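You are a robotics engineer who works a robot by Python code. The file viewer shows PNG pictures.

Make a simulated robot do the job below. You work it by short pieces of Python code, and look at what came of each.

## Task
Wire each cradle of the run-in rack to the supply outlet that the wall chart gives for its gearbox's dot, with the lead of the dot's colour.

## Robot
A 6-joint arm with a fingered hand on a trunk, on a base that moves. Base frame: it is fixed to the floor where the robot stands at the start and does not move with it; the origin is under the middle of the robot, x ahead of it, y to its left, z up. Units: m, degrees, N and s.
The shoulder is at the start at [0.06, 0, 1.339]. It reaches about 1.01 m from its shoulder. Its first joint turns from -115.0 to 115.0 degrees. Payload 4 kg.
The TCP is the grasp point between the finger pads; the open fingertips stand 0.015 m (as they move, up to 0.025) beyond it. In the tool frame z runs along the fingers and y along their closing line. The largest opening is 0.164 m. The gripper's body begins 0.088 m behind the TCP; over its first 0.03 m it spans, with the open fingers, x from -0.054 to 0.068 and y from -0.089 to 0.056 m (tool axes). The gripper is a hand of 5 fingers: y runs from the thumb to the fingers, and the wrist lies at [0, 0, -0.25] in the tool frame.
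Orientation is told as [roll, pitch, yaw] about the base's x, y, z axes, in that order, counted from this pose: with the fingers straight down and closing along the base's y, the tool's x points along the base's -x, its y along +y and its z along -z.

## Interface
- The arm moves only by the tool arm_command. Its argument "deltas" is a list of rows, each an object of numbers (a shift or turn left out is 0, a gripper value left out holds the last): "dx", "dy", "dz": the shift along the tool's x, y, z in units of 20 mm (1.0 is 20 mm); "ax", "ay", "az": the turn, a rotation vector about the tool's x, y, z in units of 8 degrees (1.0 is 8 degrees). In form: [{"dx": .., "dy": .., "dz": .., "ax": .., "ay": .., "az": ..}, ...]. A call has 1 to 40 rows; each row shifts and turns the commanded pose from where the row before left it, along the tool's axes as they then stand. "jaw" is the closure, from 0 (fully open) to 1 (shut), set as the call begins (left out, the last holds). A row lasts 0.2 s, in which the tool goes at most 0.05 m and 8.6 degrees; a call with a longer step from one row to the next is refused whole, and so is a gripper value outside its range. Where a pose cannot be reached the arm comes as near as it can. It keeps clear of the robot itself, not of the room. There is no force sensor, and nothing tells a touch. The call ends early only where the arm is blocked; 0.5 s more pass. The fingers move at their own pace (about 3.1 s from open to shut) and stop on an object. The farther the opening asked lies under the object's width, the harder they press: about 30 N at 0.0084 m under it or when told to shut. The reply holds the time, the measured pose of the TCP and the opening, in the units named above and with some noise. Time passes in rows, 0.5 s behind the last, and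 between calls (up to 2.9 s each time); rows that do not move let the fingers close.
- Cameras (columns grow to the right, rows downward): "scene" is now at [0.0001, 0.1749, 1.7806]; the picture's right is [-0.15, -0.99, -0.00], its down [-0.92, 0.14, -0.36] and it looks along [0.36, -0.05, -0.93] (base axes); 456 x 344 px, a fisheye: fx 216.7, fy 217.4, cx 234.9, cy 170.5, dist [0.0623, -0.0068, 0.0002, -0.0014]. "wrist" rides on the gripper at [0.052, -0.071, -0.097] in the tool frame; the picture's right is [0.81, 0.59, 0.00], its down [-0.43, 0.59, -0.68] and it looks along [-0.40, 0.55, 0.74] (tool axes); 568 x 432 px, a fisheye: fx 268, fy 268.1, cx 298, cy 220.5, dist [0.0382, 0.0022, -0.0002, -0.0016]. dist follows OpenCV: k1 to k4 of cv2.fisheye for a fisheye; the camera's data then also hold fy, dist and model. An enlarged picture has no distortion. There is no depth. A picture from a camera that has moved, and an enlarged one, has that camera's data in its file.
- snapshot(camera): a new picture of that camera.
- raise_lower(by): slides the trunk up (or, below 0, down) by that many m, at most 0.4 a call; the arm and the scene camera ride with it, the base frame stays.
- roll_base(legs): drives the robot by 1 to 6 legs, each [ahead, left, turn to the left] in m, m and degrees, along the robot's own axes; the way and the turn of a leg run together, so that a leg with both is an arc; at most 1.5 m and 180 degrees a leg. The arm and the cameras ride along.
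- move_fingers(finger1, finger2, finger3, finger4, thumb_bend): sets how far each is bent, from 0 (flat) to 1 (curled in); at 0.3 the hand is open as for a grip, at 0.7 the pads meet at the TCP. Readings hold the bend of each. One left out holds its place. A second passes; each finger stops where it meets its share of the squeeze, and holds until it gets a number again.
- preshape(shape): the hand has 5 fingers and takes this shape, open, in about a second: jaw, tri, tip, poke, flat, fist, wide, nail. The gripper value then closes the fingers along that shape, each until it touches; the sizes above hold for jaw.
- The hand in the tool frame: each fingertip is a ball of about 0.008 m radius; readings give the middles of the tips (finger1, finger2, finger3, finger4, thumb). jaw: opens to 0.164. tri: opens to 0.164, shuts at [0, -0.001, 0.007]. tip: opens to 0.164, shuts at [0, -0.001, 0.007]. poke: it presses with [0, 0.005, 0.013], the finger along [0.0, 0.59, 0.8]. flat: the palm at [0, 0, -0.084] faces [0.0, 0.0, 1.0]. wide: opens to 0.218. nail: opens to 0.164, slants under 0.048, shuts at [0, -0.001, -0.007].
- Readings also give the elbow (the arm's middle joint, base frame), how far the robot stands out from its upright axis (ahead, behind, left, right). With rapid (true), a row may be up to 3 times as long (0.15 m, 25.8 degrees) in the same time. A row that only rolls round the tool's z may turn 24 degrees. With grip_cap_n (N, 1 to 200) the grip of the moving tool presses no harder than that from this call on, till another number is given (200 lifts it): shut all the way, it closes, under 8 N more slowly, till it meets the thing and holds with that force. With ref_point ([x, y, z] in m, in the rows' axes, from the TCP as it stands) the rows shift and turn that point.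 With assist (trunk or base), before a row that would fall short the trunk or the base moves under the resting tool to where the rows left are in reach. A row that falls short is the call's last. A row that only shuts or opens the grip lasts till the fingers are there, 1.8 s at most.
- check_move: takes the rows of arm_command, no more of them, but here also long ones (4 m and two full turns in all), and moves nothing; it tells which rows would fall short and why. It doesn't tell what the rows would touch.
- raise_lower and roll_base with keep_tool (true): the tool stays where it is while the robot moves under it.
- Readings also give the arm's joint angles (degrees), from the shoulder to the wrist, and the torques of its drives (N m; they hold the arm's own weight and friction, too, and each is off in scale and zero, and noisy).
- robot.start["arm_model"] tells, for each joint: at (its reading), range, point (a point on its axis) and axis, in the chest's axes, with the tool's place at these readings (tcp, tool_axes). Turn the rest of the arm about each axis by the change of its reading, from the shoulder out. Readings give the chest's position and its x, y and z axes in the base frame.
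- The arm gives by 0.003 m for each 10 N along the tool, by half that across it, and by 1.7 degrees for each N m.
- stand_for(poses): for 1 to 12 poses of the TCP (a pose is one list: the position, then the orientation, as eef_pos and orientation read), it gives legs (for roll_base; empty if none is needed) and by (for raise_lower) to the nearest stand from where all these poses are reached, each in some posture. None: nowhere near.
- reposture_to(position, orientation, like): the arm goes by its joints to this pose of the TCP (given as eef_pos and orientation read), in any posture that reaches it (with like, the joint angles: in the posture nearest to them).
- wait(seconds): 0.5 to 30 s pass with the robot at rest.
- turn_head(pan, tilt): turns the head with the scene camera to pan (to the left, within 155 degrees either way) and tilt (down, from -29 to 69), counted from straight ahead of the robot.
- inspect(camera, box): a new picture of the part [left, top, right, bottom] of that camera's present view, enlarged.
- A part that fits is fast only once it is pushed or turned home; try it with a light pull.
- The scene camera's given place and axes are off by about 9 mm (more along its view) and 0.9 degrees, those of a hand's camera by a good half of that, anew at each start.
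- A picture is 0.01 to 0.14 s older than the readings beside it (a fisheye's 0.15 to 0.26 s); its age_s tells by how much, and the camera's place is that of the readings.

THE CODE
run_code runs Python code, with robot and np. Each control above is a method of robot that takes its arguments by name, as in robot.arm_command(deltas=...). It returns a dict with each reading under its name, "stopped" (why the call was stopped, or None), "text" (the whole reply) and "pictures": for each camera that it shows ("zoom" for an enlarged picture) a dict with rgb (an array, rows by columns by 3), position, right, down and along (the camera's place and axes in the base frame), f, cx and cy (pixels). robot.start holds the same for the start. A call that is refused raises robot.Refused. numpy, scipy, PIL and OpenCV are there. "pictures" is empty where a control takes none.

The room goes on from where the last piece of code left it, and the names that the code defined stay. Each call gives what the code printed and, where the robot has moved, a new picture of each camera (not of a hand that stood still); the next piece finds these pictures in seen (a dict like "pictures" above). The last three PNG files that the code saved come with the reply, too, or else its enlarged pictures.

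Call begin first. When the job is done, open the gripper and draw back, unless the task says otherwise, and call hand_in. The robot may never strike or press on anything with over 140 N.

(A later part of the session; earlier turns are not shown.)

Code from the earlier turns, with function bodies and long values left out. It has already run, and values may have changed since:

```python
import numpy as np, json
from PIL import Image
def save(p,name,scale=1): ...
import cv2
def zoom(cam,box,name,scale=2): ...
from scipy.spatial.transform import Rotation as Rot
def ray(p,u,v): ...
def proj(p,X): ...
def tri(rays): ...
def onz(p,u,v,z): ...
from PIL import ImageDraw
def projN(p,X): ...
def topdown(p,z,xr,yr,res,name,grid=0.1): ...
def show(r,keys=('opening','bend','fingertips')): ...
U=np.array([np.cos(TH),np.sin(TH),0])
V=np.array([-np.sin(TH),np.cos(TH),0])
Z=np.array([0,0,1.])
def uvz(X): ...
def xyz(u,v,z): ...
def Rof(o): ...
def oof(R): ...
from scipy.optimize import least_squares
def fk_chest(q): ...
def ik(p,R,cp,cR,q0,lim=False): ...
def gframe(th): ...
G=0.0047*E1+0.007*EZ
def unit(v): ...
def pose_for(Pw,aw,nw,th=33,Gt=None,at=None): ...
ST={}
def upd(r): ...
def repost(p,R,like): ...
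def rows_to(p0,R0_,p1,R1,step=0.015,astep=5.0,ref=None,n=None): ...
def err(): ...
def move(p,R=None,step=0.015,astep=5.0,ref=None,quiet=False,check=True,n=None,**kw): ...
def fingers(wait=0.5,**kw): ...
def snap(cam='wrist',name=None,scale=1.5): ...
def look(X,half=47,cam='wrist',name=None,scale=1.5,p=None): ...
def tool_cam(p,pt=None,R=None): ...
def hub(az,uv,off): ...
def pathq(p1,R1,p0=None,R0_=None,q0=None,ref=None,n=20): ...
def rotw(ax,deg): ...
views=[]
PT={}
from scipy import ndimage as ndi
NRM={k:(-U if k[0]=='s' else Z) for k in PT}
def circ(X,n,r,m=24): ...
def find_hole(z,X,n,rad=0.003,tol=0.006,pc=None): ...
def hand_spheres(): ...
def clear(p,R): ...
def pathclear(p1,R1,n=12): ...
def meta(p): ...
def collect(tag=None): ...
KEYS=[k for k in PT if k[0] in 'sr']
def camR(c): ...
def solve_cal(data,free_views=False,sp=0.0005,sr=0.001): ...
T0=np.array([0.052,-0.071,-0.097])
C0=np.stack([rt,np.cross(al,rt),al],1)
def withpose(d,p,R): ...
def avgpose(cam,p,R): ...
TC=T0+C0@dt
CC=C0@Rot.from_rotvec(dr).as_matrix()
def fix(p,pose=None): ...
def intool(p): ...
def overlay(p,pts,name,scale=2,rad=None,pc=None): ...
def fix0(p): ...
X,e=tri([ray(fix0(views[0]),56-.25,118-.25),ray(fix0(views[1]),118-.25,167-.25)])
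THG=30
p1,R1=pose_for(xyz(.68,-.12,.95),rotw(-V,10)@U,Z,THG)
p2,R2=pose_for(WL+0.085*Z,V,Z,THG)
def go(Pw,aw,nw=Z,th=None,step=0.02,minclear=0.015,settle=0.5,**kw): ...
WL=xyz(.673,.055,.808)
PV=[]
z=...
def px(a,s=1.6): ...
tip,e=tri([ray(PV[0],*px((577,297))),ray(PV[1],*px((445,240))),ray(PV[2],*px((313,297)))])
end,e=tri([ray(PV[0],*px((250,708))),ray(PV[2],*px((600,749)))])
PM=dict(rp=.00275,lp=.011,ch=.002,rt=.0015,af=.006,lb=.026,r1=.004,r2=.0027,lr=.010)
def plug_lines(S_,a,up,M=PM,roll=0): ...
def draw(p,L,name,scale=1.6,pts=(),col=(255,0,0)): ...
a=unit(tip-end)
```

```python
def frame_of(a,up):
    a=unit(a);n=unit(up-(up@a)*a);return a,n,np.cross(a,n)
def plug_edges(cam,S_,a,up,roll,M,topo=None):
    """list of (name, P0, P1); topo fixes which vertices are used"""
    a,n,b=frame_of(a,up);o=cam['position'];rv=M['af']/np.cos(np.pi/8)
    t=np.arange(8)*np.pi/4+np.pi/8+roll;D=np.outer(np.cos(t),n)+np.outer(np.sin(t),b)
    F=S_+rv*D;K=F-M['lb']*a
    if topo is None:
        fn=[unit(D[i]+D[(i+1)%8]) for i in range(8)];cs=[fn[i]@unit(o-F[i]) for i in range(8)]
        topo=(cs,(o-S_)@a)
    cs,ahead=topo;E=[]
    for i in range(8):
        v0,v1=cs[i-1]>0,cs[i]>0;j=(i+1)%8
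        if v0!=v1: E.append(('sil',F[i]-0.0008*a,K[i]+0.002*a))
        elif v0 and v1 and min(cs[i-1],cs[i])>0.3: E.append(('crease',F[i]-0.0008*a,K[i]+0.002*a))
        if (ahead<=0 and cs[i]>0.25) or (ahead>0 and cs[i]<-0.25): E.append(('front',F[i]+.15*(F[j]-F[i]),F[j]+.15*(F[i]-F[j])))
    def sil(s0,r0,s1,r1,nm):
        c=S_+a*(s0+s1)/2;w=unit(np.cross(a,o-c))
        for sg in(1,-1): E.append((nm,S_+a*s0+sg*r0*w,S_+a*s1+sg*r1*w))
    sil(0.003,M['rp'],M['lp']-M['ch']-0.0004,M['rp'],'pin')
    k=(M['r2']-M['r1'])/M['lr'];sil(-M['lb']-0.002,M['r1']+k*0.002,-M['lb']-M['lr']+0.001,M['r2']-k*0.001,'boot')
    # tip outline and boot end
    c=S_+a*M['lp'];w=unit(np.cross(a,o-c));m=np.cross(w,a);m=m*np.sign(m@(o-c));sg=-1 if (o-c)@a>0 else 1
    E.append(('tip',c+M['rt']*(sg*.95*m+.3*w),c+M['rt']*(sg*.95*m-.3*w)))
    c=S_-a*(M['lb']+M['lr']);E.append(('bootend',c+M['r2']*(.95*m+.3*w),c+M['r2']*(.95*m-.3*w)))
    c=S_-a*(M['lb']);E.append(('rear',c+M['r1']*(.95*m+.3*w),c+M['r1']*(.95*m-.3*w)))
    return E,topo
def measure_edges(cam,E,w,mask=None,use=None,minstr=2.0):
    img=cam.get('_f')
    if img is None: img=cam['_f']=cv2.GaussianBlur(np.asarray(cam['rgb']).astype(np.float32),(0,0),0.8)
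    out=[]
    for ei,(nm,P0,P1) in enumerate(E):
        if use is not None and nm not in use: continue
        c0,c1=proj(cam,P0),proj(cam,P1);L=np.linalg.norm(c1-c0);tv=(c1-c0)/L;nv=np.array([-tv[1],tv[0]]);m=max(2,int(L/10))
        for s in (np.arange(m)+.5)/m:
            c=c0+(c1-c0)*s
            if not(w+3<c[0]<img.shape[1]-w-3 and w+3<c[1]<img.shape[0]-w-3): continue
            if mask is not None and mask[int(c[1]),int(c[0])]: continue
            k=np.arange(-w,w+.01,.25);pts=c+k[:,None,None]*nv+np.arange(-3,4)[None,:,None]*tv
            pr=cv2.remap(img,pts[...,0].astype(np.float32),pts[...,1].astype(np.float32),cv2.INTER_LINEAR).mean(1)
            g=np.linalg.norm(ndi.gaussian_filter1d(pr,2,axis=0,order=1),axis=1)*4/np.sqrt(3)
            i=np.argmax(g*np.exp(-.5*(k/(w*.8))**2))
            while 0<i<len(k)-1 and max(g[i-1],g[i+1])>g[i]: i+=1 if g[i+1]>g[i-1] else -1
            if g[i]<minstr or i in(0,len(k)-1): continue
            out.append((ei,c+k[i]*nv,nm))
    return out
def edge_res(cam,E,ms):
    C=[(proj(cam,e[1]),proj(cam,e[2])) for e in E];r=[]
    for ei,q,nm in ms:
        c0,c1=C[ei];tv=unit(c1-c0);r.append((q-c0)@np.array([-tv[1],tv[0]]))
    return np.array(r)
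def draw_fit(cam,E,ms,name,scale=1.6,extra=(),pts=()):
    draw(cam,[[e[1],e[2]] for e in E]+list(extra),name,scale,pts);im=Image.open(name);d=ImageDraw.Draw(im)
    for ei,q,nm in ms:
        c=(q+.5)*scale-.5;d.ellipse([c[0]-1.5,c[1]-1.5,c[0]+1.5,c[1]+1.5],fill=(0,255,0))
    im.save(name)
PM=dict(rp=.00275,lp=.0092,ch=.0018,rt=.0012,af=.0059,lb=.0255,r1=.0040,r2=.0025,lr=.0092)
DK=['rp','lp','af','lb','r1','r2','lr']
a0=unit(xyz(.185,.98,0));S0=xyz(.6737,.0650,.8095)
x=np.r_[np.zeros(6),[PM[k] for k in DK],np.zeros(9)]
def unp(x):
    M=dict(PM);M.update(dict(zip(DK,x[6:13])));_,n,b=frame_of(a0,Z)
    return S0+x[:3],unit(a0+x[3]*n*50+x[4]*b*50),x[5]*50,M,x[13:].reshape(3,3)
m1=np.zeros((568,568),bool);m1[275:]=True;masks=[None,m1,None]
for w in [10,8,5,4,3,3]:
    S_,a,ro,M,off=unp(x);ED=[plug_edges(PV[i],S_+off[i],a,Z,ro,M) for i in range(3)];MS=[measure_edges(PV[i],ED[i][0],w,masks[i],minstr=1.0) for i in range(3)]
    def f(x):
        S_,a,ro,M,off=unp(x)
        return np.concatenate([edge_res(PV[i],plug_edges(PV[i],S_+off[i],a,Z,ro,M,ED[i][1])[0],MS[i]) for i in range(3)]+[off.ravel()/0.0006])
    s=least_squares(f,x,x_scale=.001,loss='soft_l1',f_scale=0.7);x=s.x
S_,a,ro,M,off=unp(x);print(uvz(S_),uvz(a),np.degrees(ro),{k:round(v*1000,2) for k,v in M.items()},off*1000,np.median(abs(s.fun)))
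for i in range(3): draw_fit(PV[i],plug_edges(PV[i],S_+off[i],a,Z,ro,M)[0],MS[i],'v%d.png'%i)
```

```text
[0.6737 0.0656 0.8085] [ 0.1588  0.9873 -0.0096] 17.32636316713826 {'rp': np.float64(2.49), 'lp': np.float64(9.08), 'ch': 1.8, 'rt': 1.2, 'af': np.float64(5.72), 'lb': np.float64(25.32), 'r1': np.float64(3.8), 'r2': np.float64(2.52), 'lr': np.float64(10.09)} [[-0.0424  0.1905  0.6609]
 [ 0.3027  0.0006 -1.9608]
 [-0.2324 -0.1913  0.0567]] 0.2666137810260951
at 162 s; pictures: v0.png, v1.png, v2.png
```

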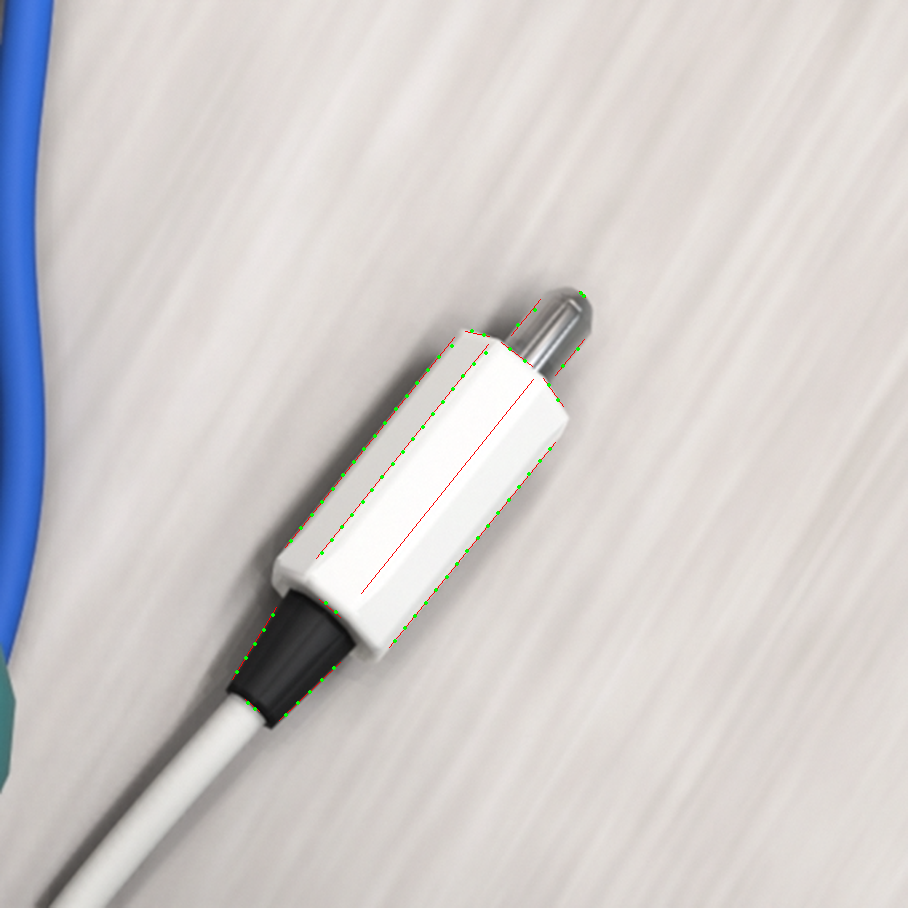

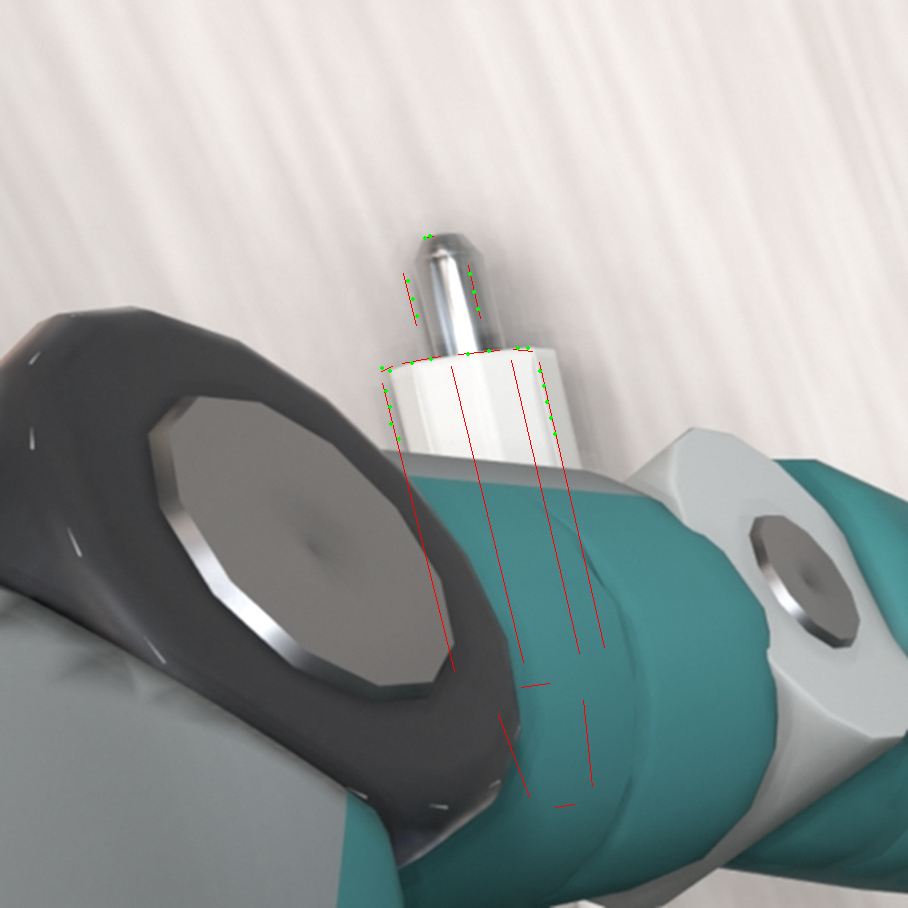

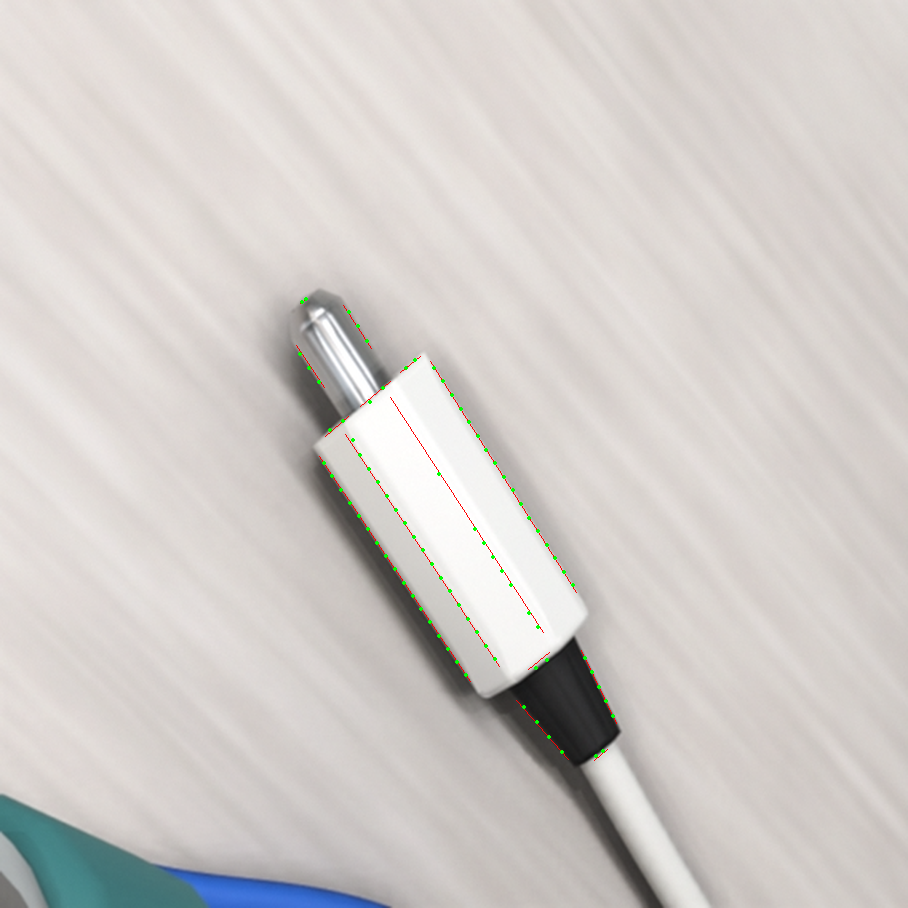

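```python
def mkcam(p,pt,R):
    q=dict(p);q['position']=pt+R@TC;q['right'],q['down'],q['along']=(R@CC).T;q['tool']=(pt,R);return q
def locate(keys=None,verbose=True,maxn=5,tol=0.003):
    """tool pose refined on the sockets that show"""
    p=snap();pt,R=avgpose(p,ST['p'],ST['R']);pc=mkcam(p,pt,R);ob={}
    for k in (keys or KEYS):
        c=proj(pc,PT[k]);dv=unit(pc['position']-PT[k])
        if not(22<c[0]<546 and 18<c[1]<330) or np.hypot(c[0]-298,c[1]-220)>275 or dv@NRM[k]<0.12 or len(ob)>=maxn: continue
        z=look(PT[k],24,p=pc);f=find_hole(z,PT[k],NRM[k],rad=0.0032,tol=tol,pc=mkcam(z,pt,R))
        if f is not None: ob[k]=unit([(f[0][0]-z['cx'])/z['f'],(f[0][1]-z['cy'])/z['f'],1])
    def f(x):
        Rn=Rot.from_rotvec(x[3:]).as_matrix()@R;o=pt+x[:3]+Rn@TC;res=[]
        for k,b in ob.items():
            c=(Rn@CC).T@(PT[k]-o);res+=list((unit(c)-b)*np.linalg.norm(c)/0.00004)
        return np.r_[res,x[:3]/0.0004,x[3:]/0.0006]
    s=least_squares(f,np.zeros(6),x_scale=.001);x=s.x
    if verbose: print('locate',list(ob),'corr mm',uvz(x[:3]*1000).round(2),'deg',np.degrees(x[3:]).round(3),'res',np.abs(s.fun[:-6]).max().round(1) if ob else None)
    pose=(pt+x[:3],Rot.from_rotvec(x[3:]).as_matrix()@R);ST['true']=pose
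    return mkcam(p,*pose)
WL=S_-0.01*a
PV2=[]
pc=locate();PV2.append(mkcam(look(WL,45,p=pc),*pc['tool']))
for off,yaw,pit in [((-.045,-.015,.045),-75,20),((.0,-.05,.05),-20,0),((.02,-.05,.06),-15,-10),((-.03,.0,.05),-115,10)]:
    aw=rotw(Z,yaw)@V;ax=np.cross(aw,Z);Rp=rotw(ax,pit)
    try: go(WL+xyz(*off),Rp@aw,Rp@Z,minclear=0.008)
    except RuntimeError as e: print(e);continue
    pc=locate();PV2.append(mkcam(look(WL,45,p=pc),*pc['tool']))
ims=[]
for i,c in enumerate(PV2):
    draw_fit(c,plug_edges(c,S_,a,Z,ro,M)[0],[],'t.png',1);ims.append(np.array(Image.open('t.png')))
while len(ims)<6: ims.append(ims[0]*0)
Image.fromarray(np.vstack([np.hstack(ims[:3]),np.hstack(ims[3:])])).save('a.png')
```

```text
locate ['s1', 's2', 's3', 's4', 's5'] corr mm [0.92 0.35 0.64] deg [ 0.015 -0.024  0.023] res 1.3
{'q': array([-22.6269,  71.34  ,   0.    , 124.7366,   6.3833, -66.0584, 110.4408]), 'margin': np.float64(14.94161833242589), 'j6': np.float64(35.535602547520206), 'jump': np.float64(1.6799681146618184)} -0.0017612089317838309
path
G [0.6728 0.004  0.8589] err mm [ 0.6 -1.7  0.3] deg [-0.34  0.03 -0.18] q [  0.2  62.    0.  107.2 -89.  -27.7 129.8]
locate ['s1'] corr mm [ 0.66 -0.32  0.81] deg [-0.004 -0.012 -0.005] res 0.2
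G [0.6933 0.0056 0.869 ] err mm [ 1.1 -0.1  0.4] deg [-0.04 -0.3   0.2 ] q [  -3.9   59.9    0.   102.  -119.3  -21.9  159.2]
locate ['s1', 's3'] corr mm [-0.25 -0.38  0.03] deg [-0.015  0.006  0.009] res 0.4
G [0.642  0.0559 0.8577] err mm [-0.1  0.2 -1. ] deg [-0.09 -0.09  0.02] q [-38.4  64.7   0.  112.7  66.1 -39.  104.6]
locate ['s2', 's3', 's4', 's5', 'r2'] corr mm [ 1.14 -0.63  0.38] deg [ 0.003 -0.015  0.005] res 1.1
at 172 s; pictures: scene, wrist, t.png, a.png
```

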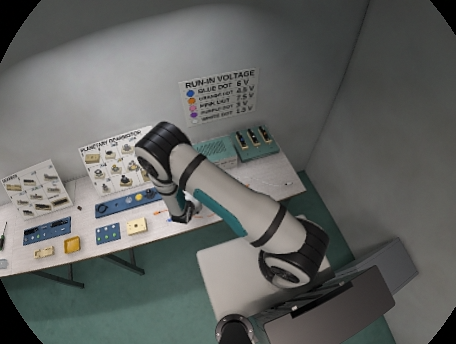

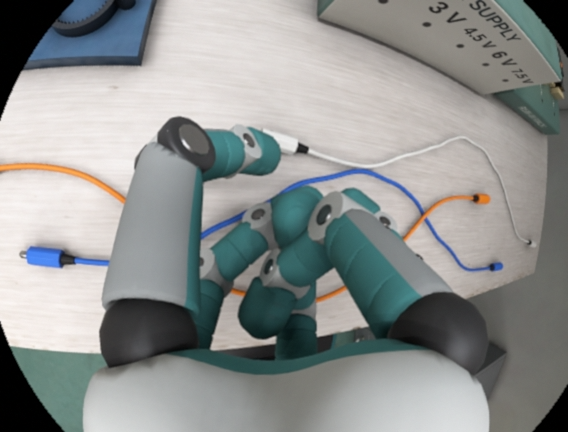

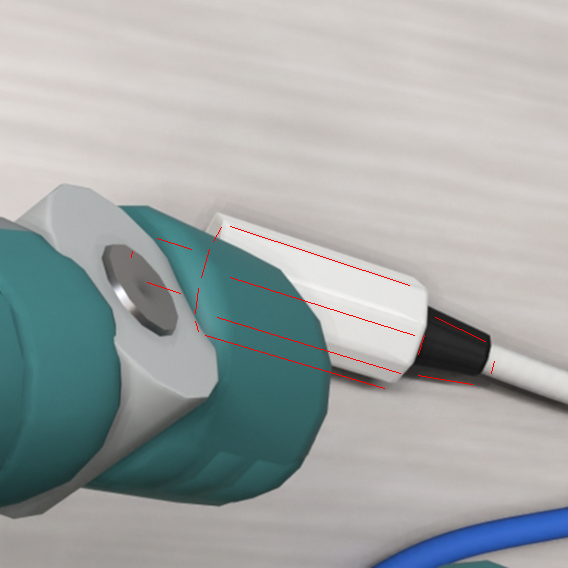

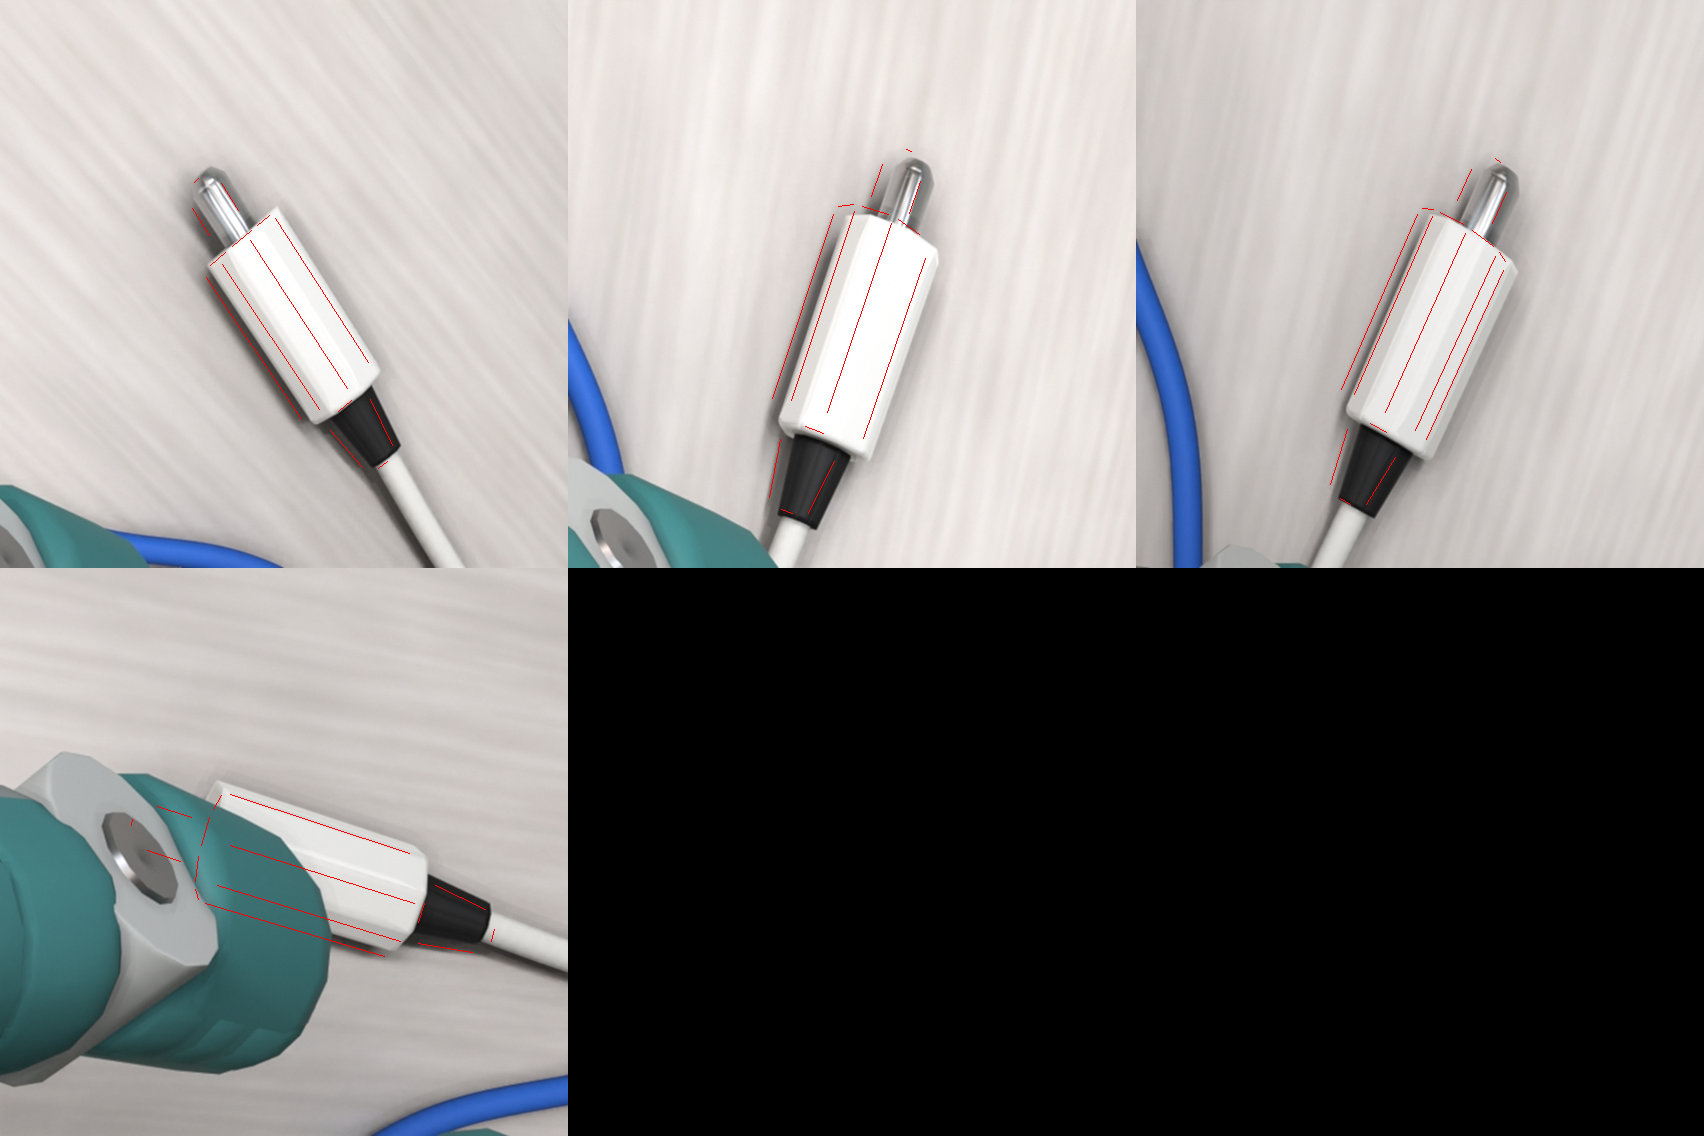

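```python
def tealmask(cam,dil=7):
    im=np.asarray(cam['rgb']).astype(float);r_,g_,b_=im[...,0],im[...,1],im[...,2]
    m=(g_>1.45*r_+4)&(b_>1.4*r_+4)&(g_>0.8*b_)
    m=ndi.binary_opening(m,iterations=2);return ndi.binary_dilation(m,iterations=dil)
VS=PV2;nv=len(VS);S0=S_+0.0009*U;a0=a.copy();ro0=ro
x=np.r_[np.zeros(5),ro0/50,[M[k] for k in DK],np.zeros(3*nv)]
def unp(x):
    M=dict(PM);M.update(dict(zip(DK,x[6:13])));_,n,b=frame_of(a0,Z)
    return S0+x[:3],unit(a0+x[3]*n*50+x[4]*b*50),x[5]*50,M,x[13:].reshape(-1,3)
masks=[tealmask(c) for c in VS];masks[3][:,:215]=True
for w in [10,8,5,4,3,3]:
    S_,a,ro,M,off=unp(x);ED=[plug_edges(VS[i],S_+off[i],a,Z,ro,M) for i in range(nv)];MS=[measure_edges(VS[i],ED[i][0],w,masks[i],minstr=1.0) for i in range(nv)]
    def f(x):
        S_,a,ro,M,off=unp(x)
        return np.concatenate([edge_res(VS[i],plug_edges(VS[i],S_+off[i],a,Z,ro,M,ED[i][1])[0],MS[i]) for i in range(nv)]+[off.ravel()/0.00015])
    s=least_squares(f,x,x_scale=.001,loss='soft_l1',f_scale=0.7);x=s.x
S_,a,ro,M,off=unp(x);print(uvz(S_),uvz(a),np.degrees(ro),{k:round(float(v)*1000,2) for k,v in M.items()},off*1000,np.median(abs(s.fun)))
ims=[]
for i in range(nv):
    draw_fit(VS[i],plug_edges(VS[i],S_+off[i],a,Z,ro,M)[0],MS[i],'t.png',1.4);ims.append(np.array(Image.open('t.png')))
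Image.fromarray(np.vstack([np.hstack(ims[:2]),np.hstack(ims[2:])])).save('t.png')
```

```text
[0.6754 0.0656 0.807 ] [0.1538 0.9881 0.0086] 17.575507506350082 {'rp': 0.97, 'lp': 9.1, 'ch': 1.8, 'rt': 1.2, 'af': 5.87, 'lb': 25.86, 'r1': 3.86, 'r2': 2.63, 'lr': 9.87} [[ 0.0279 -0.0394 -0.0675]
 [ 0.2189 -0.227   0.0077]
 [-0.0349  0.0457  0.1845]
 [-0.1646  0.1769 -0.046 ]] 0.3646658195284615
at 172 s; pictures: t.png
```

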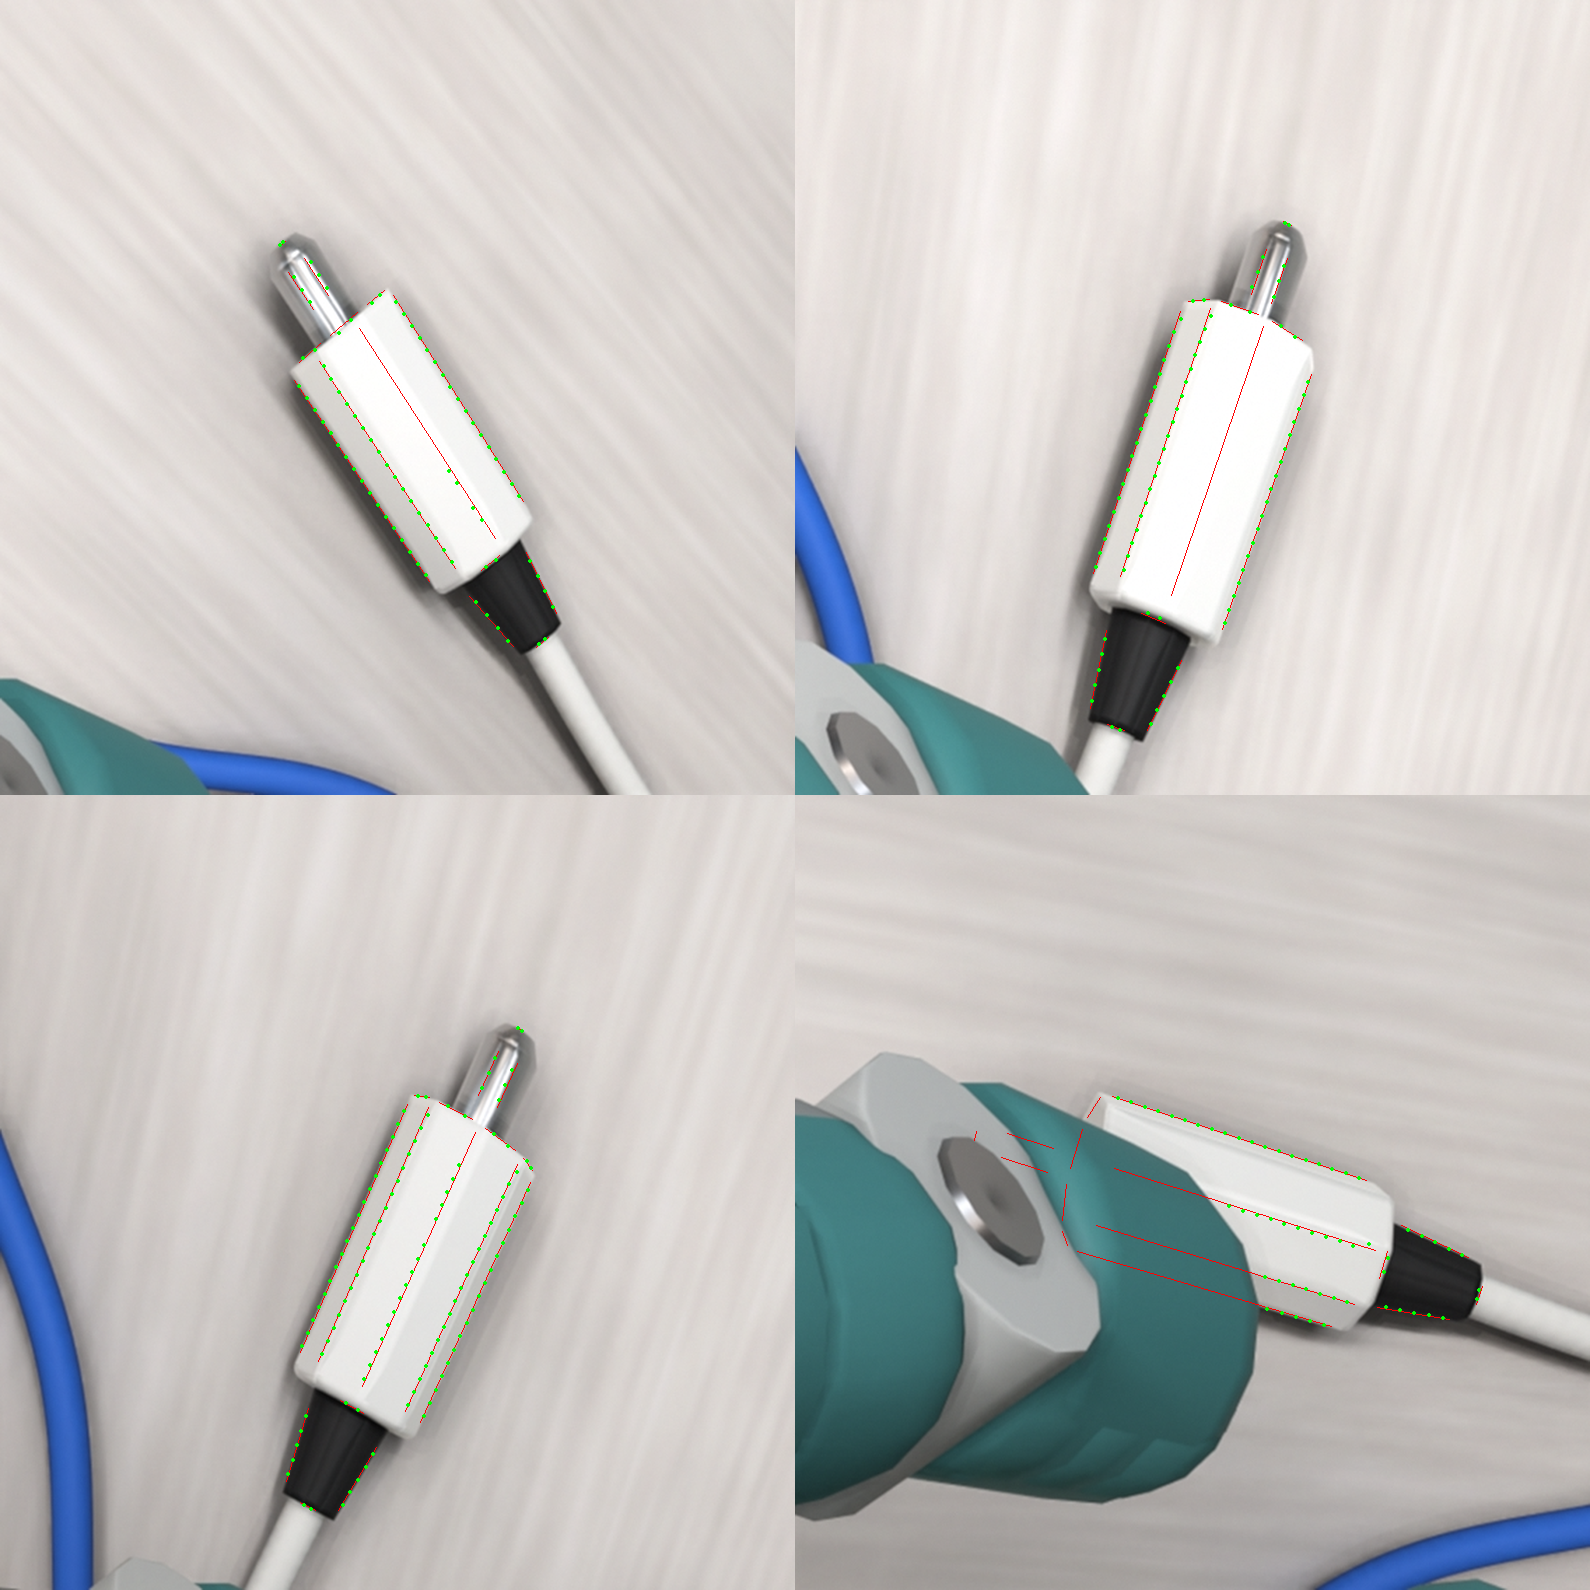

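```python
PM=dict(rp=.00272,lp=.0093,ch=.0018,rt=.0013,af=.00588,lb=.0259,r1=.00386,r2=.00263,lr=.0099)
ZP=0.807
def fit_plug(cam,S0,a0,up,roll0=None,sig=(.003,.003,.003),asig=(10,10),mask=None,ws=(10,7,5,3,3),use=('sil','crease','front','boot','tip','bootend','rear'),minstr=1.0,name=None,scale=1.6):
    """sig: prior along a, n(up), b ; asig: pitch, yaw in degrees"""
    a0,n,b=frame_of(a0,up);B=np.stack([a0,n,b],1);mask=tealmask(cam) if mask is None else mask
    def unp(x): return S0+B@x[:3],unit(a0+x[3]*n*50+x[4]*b*50),x[5]*50
    def run(x,ws,use_):
        for w in ws:
            S_,a,ro=unp(x);E,topo=plug_edges(cam,S_,a,up,ro,PM);ms=measure_edges(cam,E,w,mask,use_,minstr)
            def f(x):
                S_,a,ro=unp(x)
                return np.r_[edge_res(cam,plug_edges(cam,S_,a,up,ro,PM,topo)[0],ms),x[:3]/np.array(sig)*1.5,x[3:5]*50/np.radians(asig)*1.5,(x[5]-x00)*50/0.3]
            s=least_squares(f,x,x_scale=.001,loss='soft_l1',f_scale=0.7);x=s.x
        r=s.fun[:len(ms)];return x,ms,np.exp(-.5*(r/0.7)**2).sum()
    best=None
    for r0 in ([roll0] if roll0 is not None else np.radians([-17,-6,6,17])):
        x00=r0/50;x,ms,sc=run(np.r_[np.zeros(5),x00],ws,use)
        if best is None or sc>best[2]: best=(x,ms,sc)
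    x,ms,sc=best;S_,a,ro=unp(x)
    if name: draw_fit(cam,plug_edges(cam,S_,a,up,ro,PM)[0],ms,name,scale)
    return dict(S=S_,a=a,roll=ro,score=round(float(sc),1),n=len(ms),dx=x[:3]*1000,dang=np.degrees(x[3:5]*50))
GB=0.016
PL=dict(S=S_.copy(),a=unit([a[0],a[1],0]),roll=ro)
r=fingers(finger2=0.62,thumb_bend=0.62);show(r)
go(PL['S']-GB*PL['a']+0.06*Z,PL['a'])
go(PL['S']-GB*PL['a']+0.022*Z,PL['a'],minclear=-0.03,step=0.008)
pc=locate();z=mkcam(look(PL['S']-0.01*PL['a'],50,p=pc),*pc['tool'])
F=fit_plug(z,PL['S'],PL['a'],Z,PL['roll'],sig=(.002,.0003,.002),asig=(1,5),name='a.png');print(F)
print(ST['r']['joint torques'])
```

```text
{'opening': 0.0552, 'bend': [1.0, 0.62, 0.91, 0.82, 0.63], 'fingertips': [[-0.0223, 0.0066, -0.0557], [0.0139, 0.0193, 0.0071], [0.0102, -0.0122, -0.0315], [0.0092, 0.0002, -0.0129], [-0.0007, -0.022, 0.005]]} None
{'q': array([  -4.1893,   62.4058,    0.    ,  102.6644, -102.8831,  -30.1135,  137.8891]), 'margin': np.float64(26.285229249199347), 'j6': np.float64(27.482146938179913), 'jump': np.float64(10.961393167762708)} 0.009611169356673221
Traceback (most recent call last):
  File "code26", line 26, in <module>
    go(PL['S']-GB*PL['a']+0.06*Z,PL['a'])
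    ~~^^^^^^^^^^^^^^^^^^^^^^^^^^^^^^^^^^^
  File "code21", line 4, in go
    if c['margin']<1 or c['j6']<6 or cl<minclear: print(c,cl);raise RuntimeError('path')
                                                              ^^^^^^^^^^^^^^^^^^^^^^^^^^
RuntimeError: path
at 174 s; pictures: scene, wrist
```

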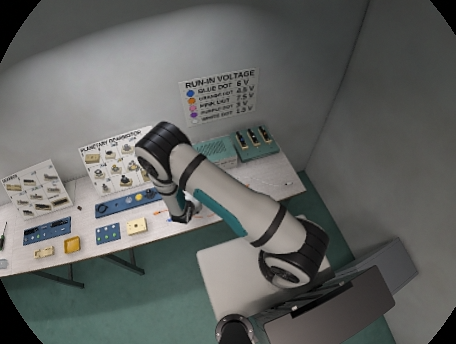

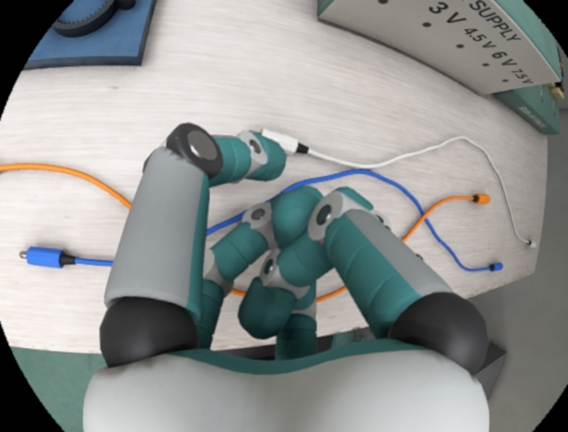

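```python
def rz(az,r,z): return np.array([r*np.cos(np.radians(az)),r*np.sin(np.radians(az)),z])
def hand_spheres():
    S_=[]
    for az in(54,270): S_+=[(rz(az,.018,.007),.008),(rz(az,.036,-.009),.0095),(rz(az,.054,-.038),.012)]
    S_+=[(rz(-18,.028,-.042),.012),(rz(198,.015,-.0134),.0095),(rz(198,.038,-.036),.012),(rz(126,.033,-.04),.012)]
    for az in(-18,54,126,198,270): S_+=[(rz(az,.043,-.098),.016),(rz(az,.046,-.07),.013)]
    S_+=[(np.array([0,0,-0.12]),0.05),(np.array([0,0,-0.17]),0.045),(np.array([0,0,-0.25]),0.07),(np.array([0.055,-0.075,-0.112]),0.024)]
    return S_
BOX=[((.782,.97),(-.208,.03),(0,.905)),((.79,1.02),(-.485,-.238),(0,.8385)),((.853,1.02),(-.46,-.26),(0,.87)),((.49,1.04),(-.49,2),(0,.801)),((1.02,2),(-2,2),(0,3)),((.86,1.04),(.16,.7),(0,1.2)),((.755,.86),(.145,.65),(0,.86))]
go(PL['S']-GB*PL['a']+0.06*Z,PL['a'])
go(PL['S']-GB*PL['a']+0.022*Z,PL['a'],minclear=0.005,step=0.008)
pc=locate();z=mkcam(look(PL['S']-0.01*PL['a'],50,p=pc),*pc['tool'])
F=fit_plug(z,PL['S'],PL['a'],Z,PL['roll'],sig=(.002,.0003,.002),asig=(1,5),name='a.png');print(F)
print(ST['r']['joint torques'])
```

```text
G [0.6737 0.0503 0.8663] err mm [ 0.9  0.5 -0.7] deg [-0.27  0.02  0.31] q [  -4.4   62.3    0.   102.8 -102.8  -29.7  137.7]
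G [0.674  0.0505 0.8282] err mm [ 1.1  0.7 -0.8] deg [-0.2   0.08  0.16] q [ -4.5  68.    0.   98.8 -99.7 -29.5 134.3]
locate [] corr mm [0. 0. 0.] deg [0. 0. 0.] res None
{'S': array([ 0.658 , -0.1644,  0.807 ]), 'a': array([ 0.481 ,  0.8764, -0.0254]), 'roll': np.float64(0.3428681073541962), 'score': 53.6, 'n': 68, 'dx': array([ 0.2024,  0.0032, -0.3805]), 'dang': array([-1.4561,  0.3128])}
[1.29, -23.72, 0.42, -3.7, 0.14, -0.93, -0.03]
at 181 s; pictures: scene, wrist, a.png
```

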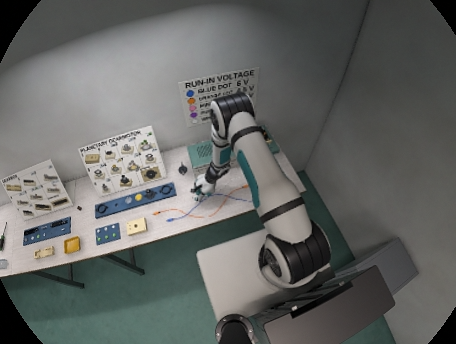

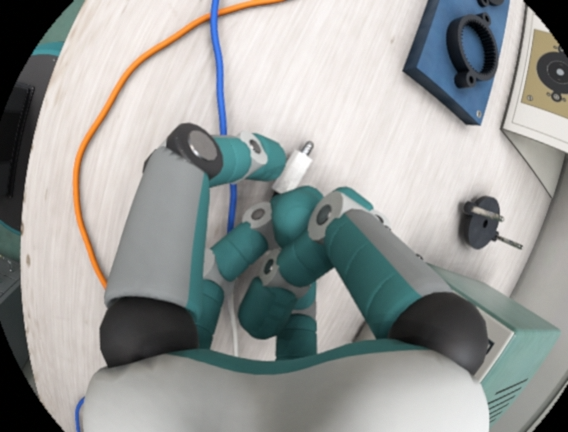

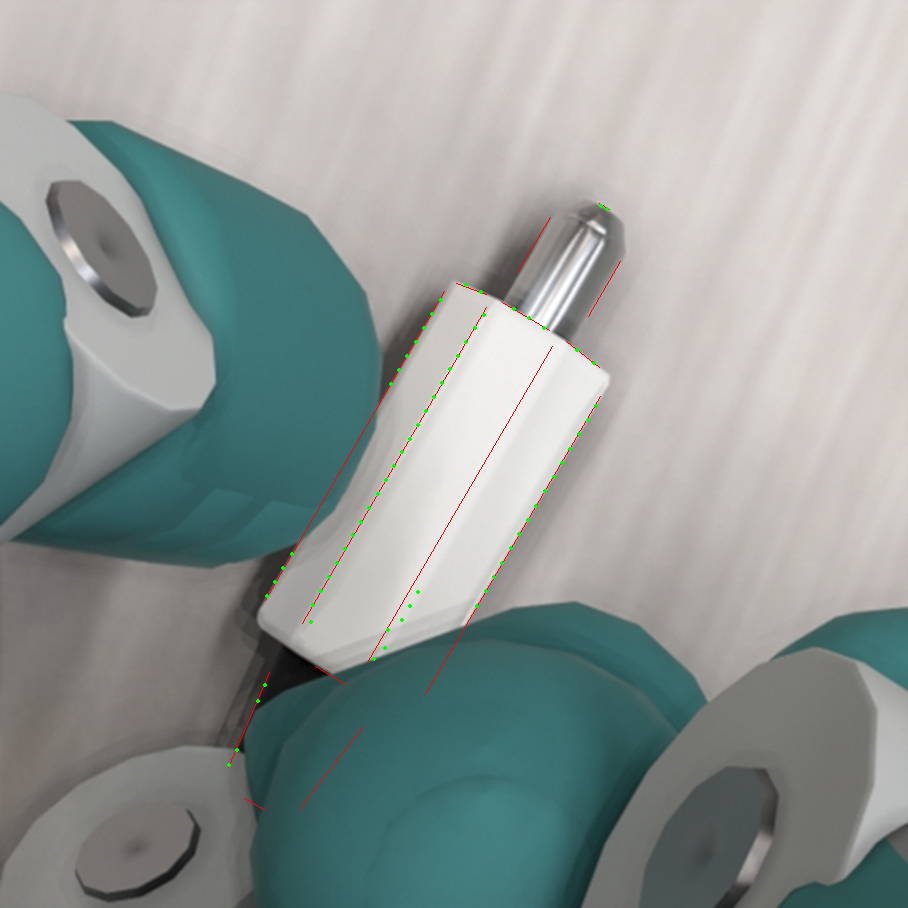

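```python
def true_pose():
    p=snap();return avgpose(p,ST['p'],ST['R'])
def goto_true(p_t,R_t,cur=None,step=0.005,settle=0.5,**kw):
    """command so that the estimated true pose goes to (p_t,R_t)"""
    pt,R=true_pose() if cur is None else cur
    dR=R_t@R.T;move(ST['cp_']+(p_t-pt),dR@ST['cR_'],step=step,**kw)
    if settle: upd(robot.wait(seconds=settle))
def Gw(pose): return pose[0]+pose[1]@G
PL['S']=F['S'].copy();PL['S'][2]=ZP
tp,tR=pose_for(PL['S']-GB*PL['a']+0.007*Z,PL['a'],Z,THG)
goto_true(tp,tR,pc['tool']);print(ST['r']['joint torques'])
pc=fix(snap());z=mkcam(look(PL['S']-0.01*PL['a'],50,p=pc),*pc['tool'])
F=fit_plug(z,PL['S'],PL['a'],Z,PL['roll'],sig=(.002,.0003,.002),asig=(1,5),name='a.png');print(F);print(uvz(Gw(pc['tool'])),uvz(F['S']-GB*PL['a']))
PL['S']=F['S'].copy();PL['S'][2]=ZP
tp,tR=pose_for(PL['S']-GB*PL['a']+0.0022*Z,PL['a'],Z,THG)
goto_true(tp,tR,pc['tool'],step=0.002);print(ST['r']['joint torques'])
pc=fix(snap());z=mkcam(look(PL['S']-0.01*PL['a'],50,p=pc),*pc['tool'])
F=fit_plug(z,PL['S'],PL['a'],Z,PL['roll'],sig=(.002,.0003,.002),asig=(1,5),name='b.png');print(F);print(uvz(Gw(pc['tool'])),uvz(F['S']-GB*PL['a']))
show(ST['r'])
```

```text
G [0.6742 0.0505 0.814 ] err mm [ 1.9  0.2 -0.5] deg [-0.37  0.04  0.32] q [ -4.5  70.3   0.   97.1 -98.7 -29.4 133.3]
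[1.27, -24.01, 0.4, -3.43, 0.15, -0.94, -0.04]
{'S': array([ 0.659 , -0.165 ,  0.8056]), 'a': array([ 0.4795,  0.8775, -0.0081]), 'roll': np.float64(0.32235185003931643), 'score': 55.2, 'n': 71, 'dx': array([-0.044 , -1.392 ,  1.1565]), 'dang': array([-0.4643,  0.2038])}
[0.6735 0.0497 0.8133] [0.6737 0.0498 0.8056]
G [0.6738 0.0513 0.8087] err mm [ 1.2  0.9 -1.7] deg [-0.18 -0.19  0.01] q [ -4.4  71.    0.   96.7 -97.4 -29.6 132.2]
[1.18, -23.88, 0.45, -3.54, 0.13, -0.93, -0.02]
{'S': array([ 0.6541, -0.1647,  0.8173]), 'a': array([ 0.5103,  0.8515, -0.1206]), 'roll': np.float64(0.32571088339482057), 'score': 71.1, 'n': 85, 'dx': array([-2.0757, 10.3436, -4.4654]), 'dang': array([-6.9682,  2.4856])}
[0.6733 0.0501 0.8097] [0.669  0.0484 0.8173]
{'opening': 0.0552, 'bend': [1.0, 0.62, 0.91, 0.82, 0.63], 'fingertips': [[-0.0223, 0.0066, -0.0557], [0.0139, 0.0193, 0.0071], [0.0102, -0.0122, -0.0315], [0.0092, 0.0002, -0.0129], [-0.0007, -0.022, 0.005]]} None
at 184 s; pictures: scene, wrist, a.png, b.png
```

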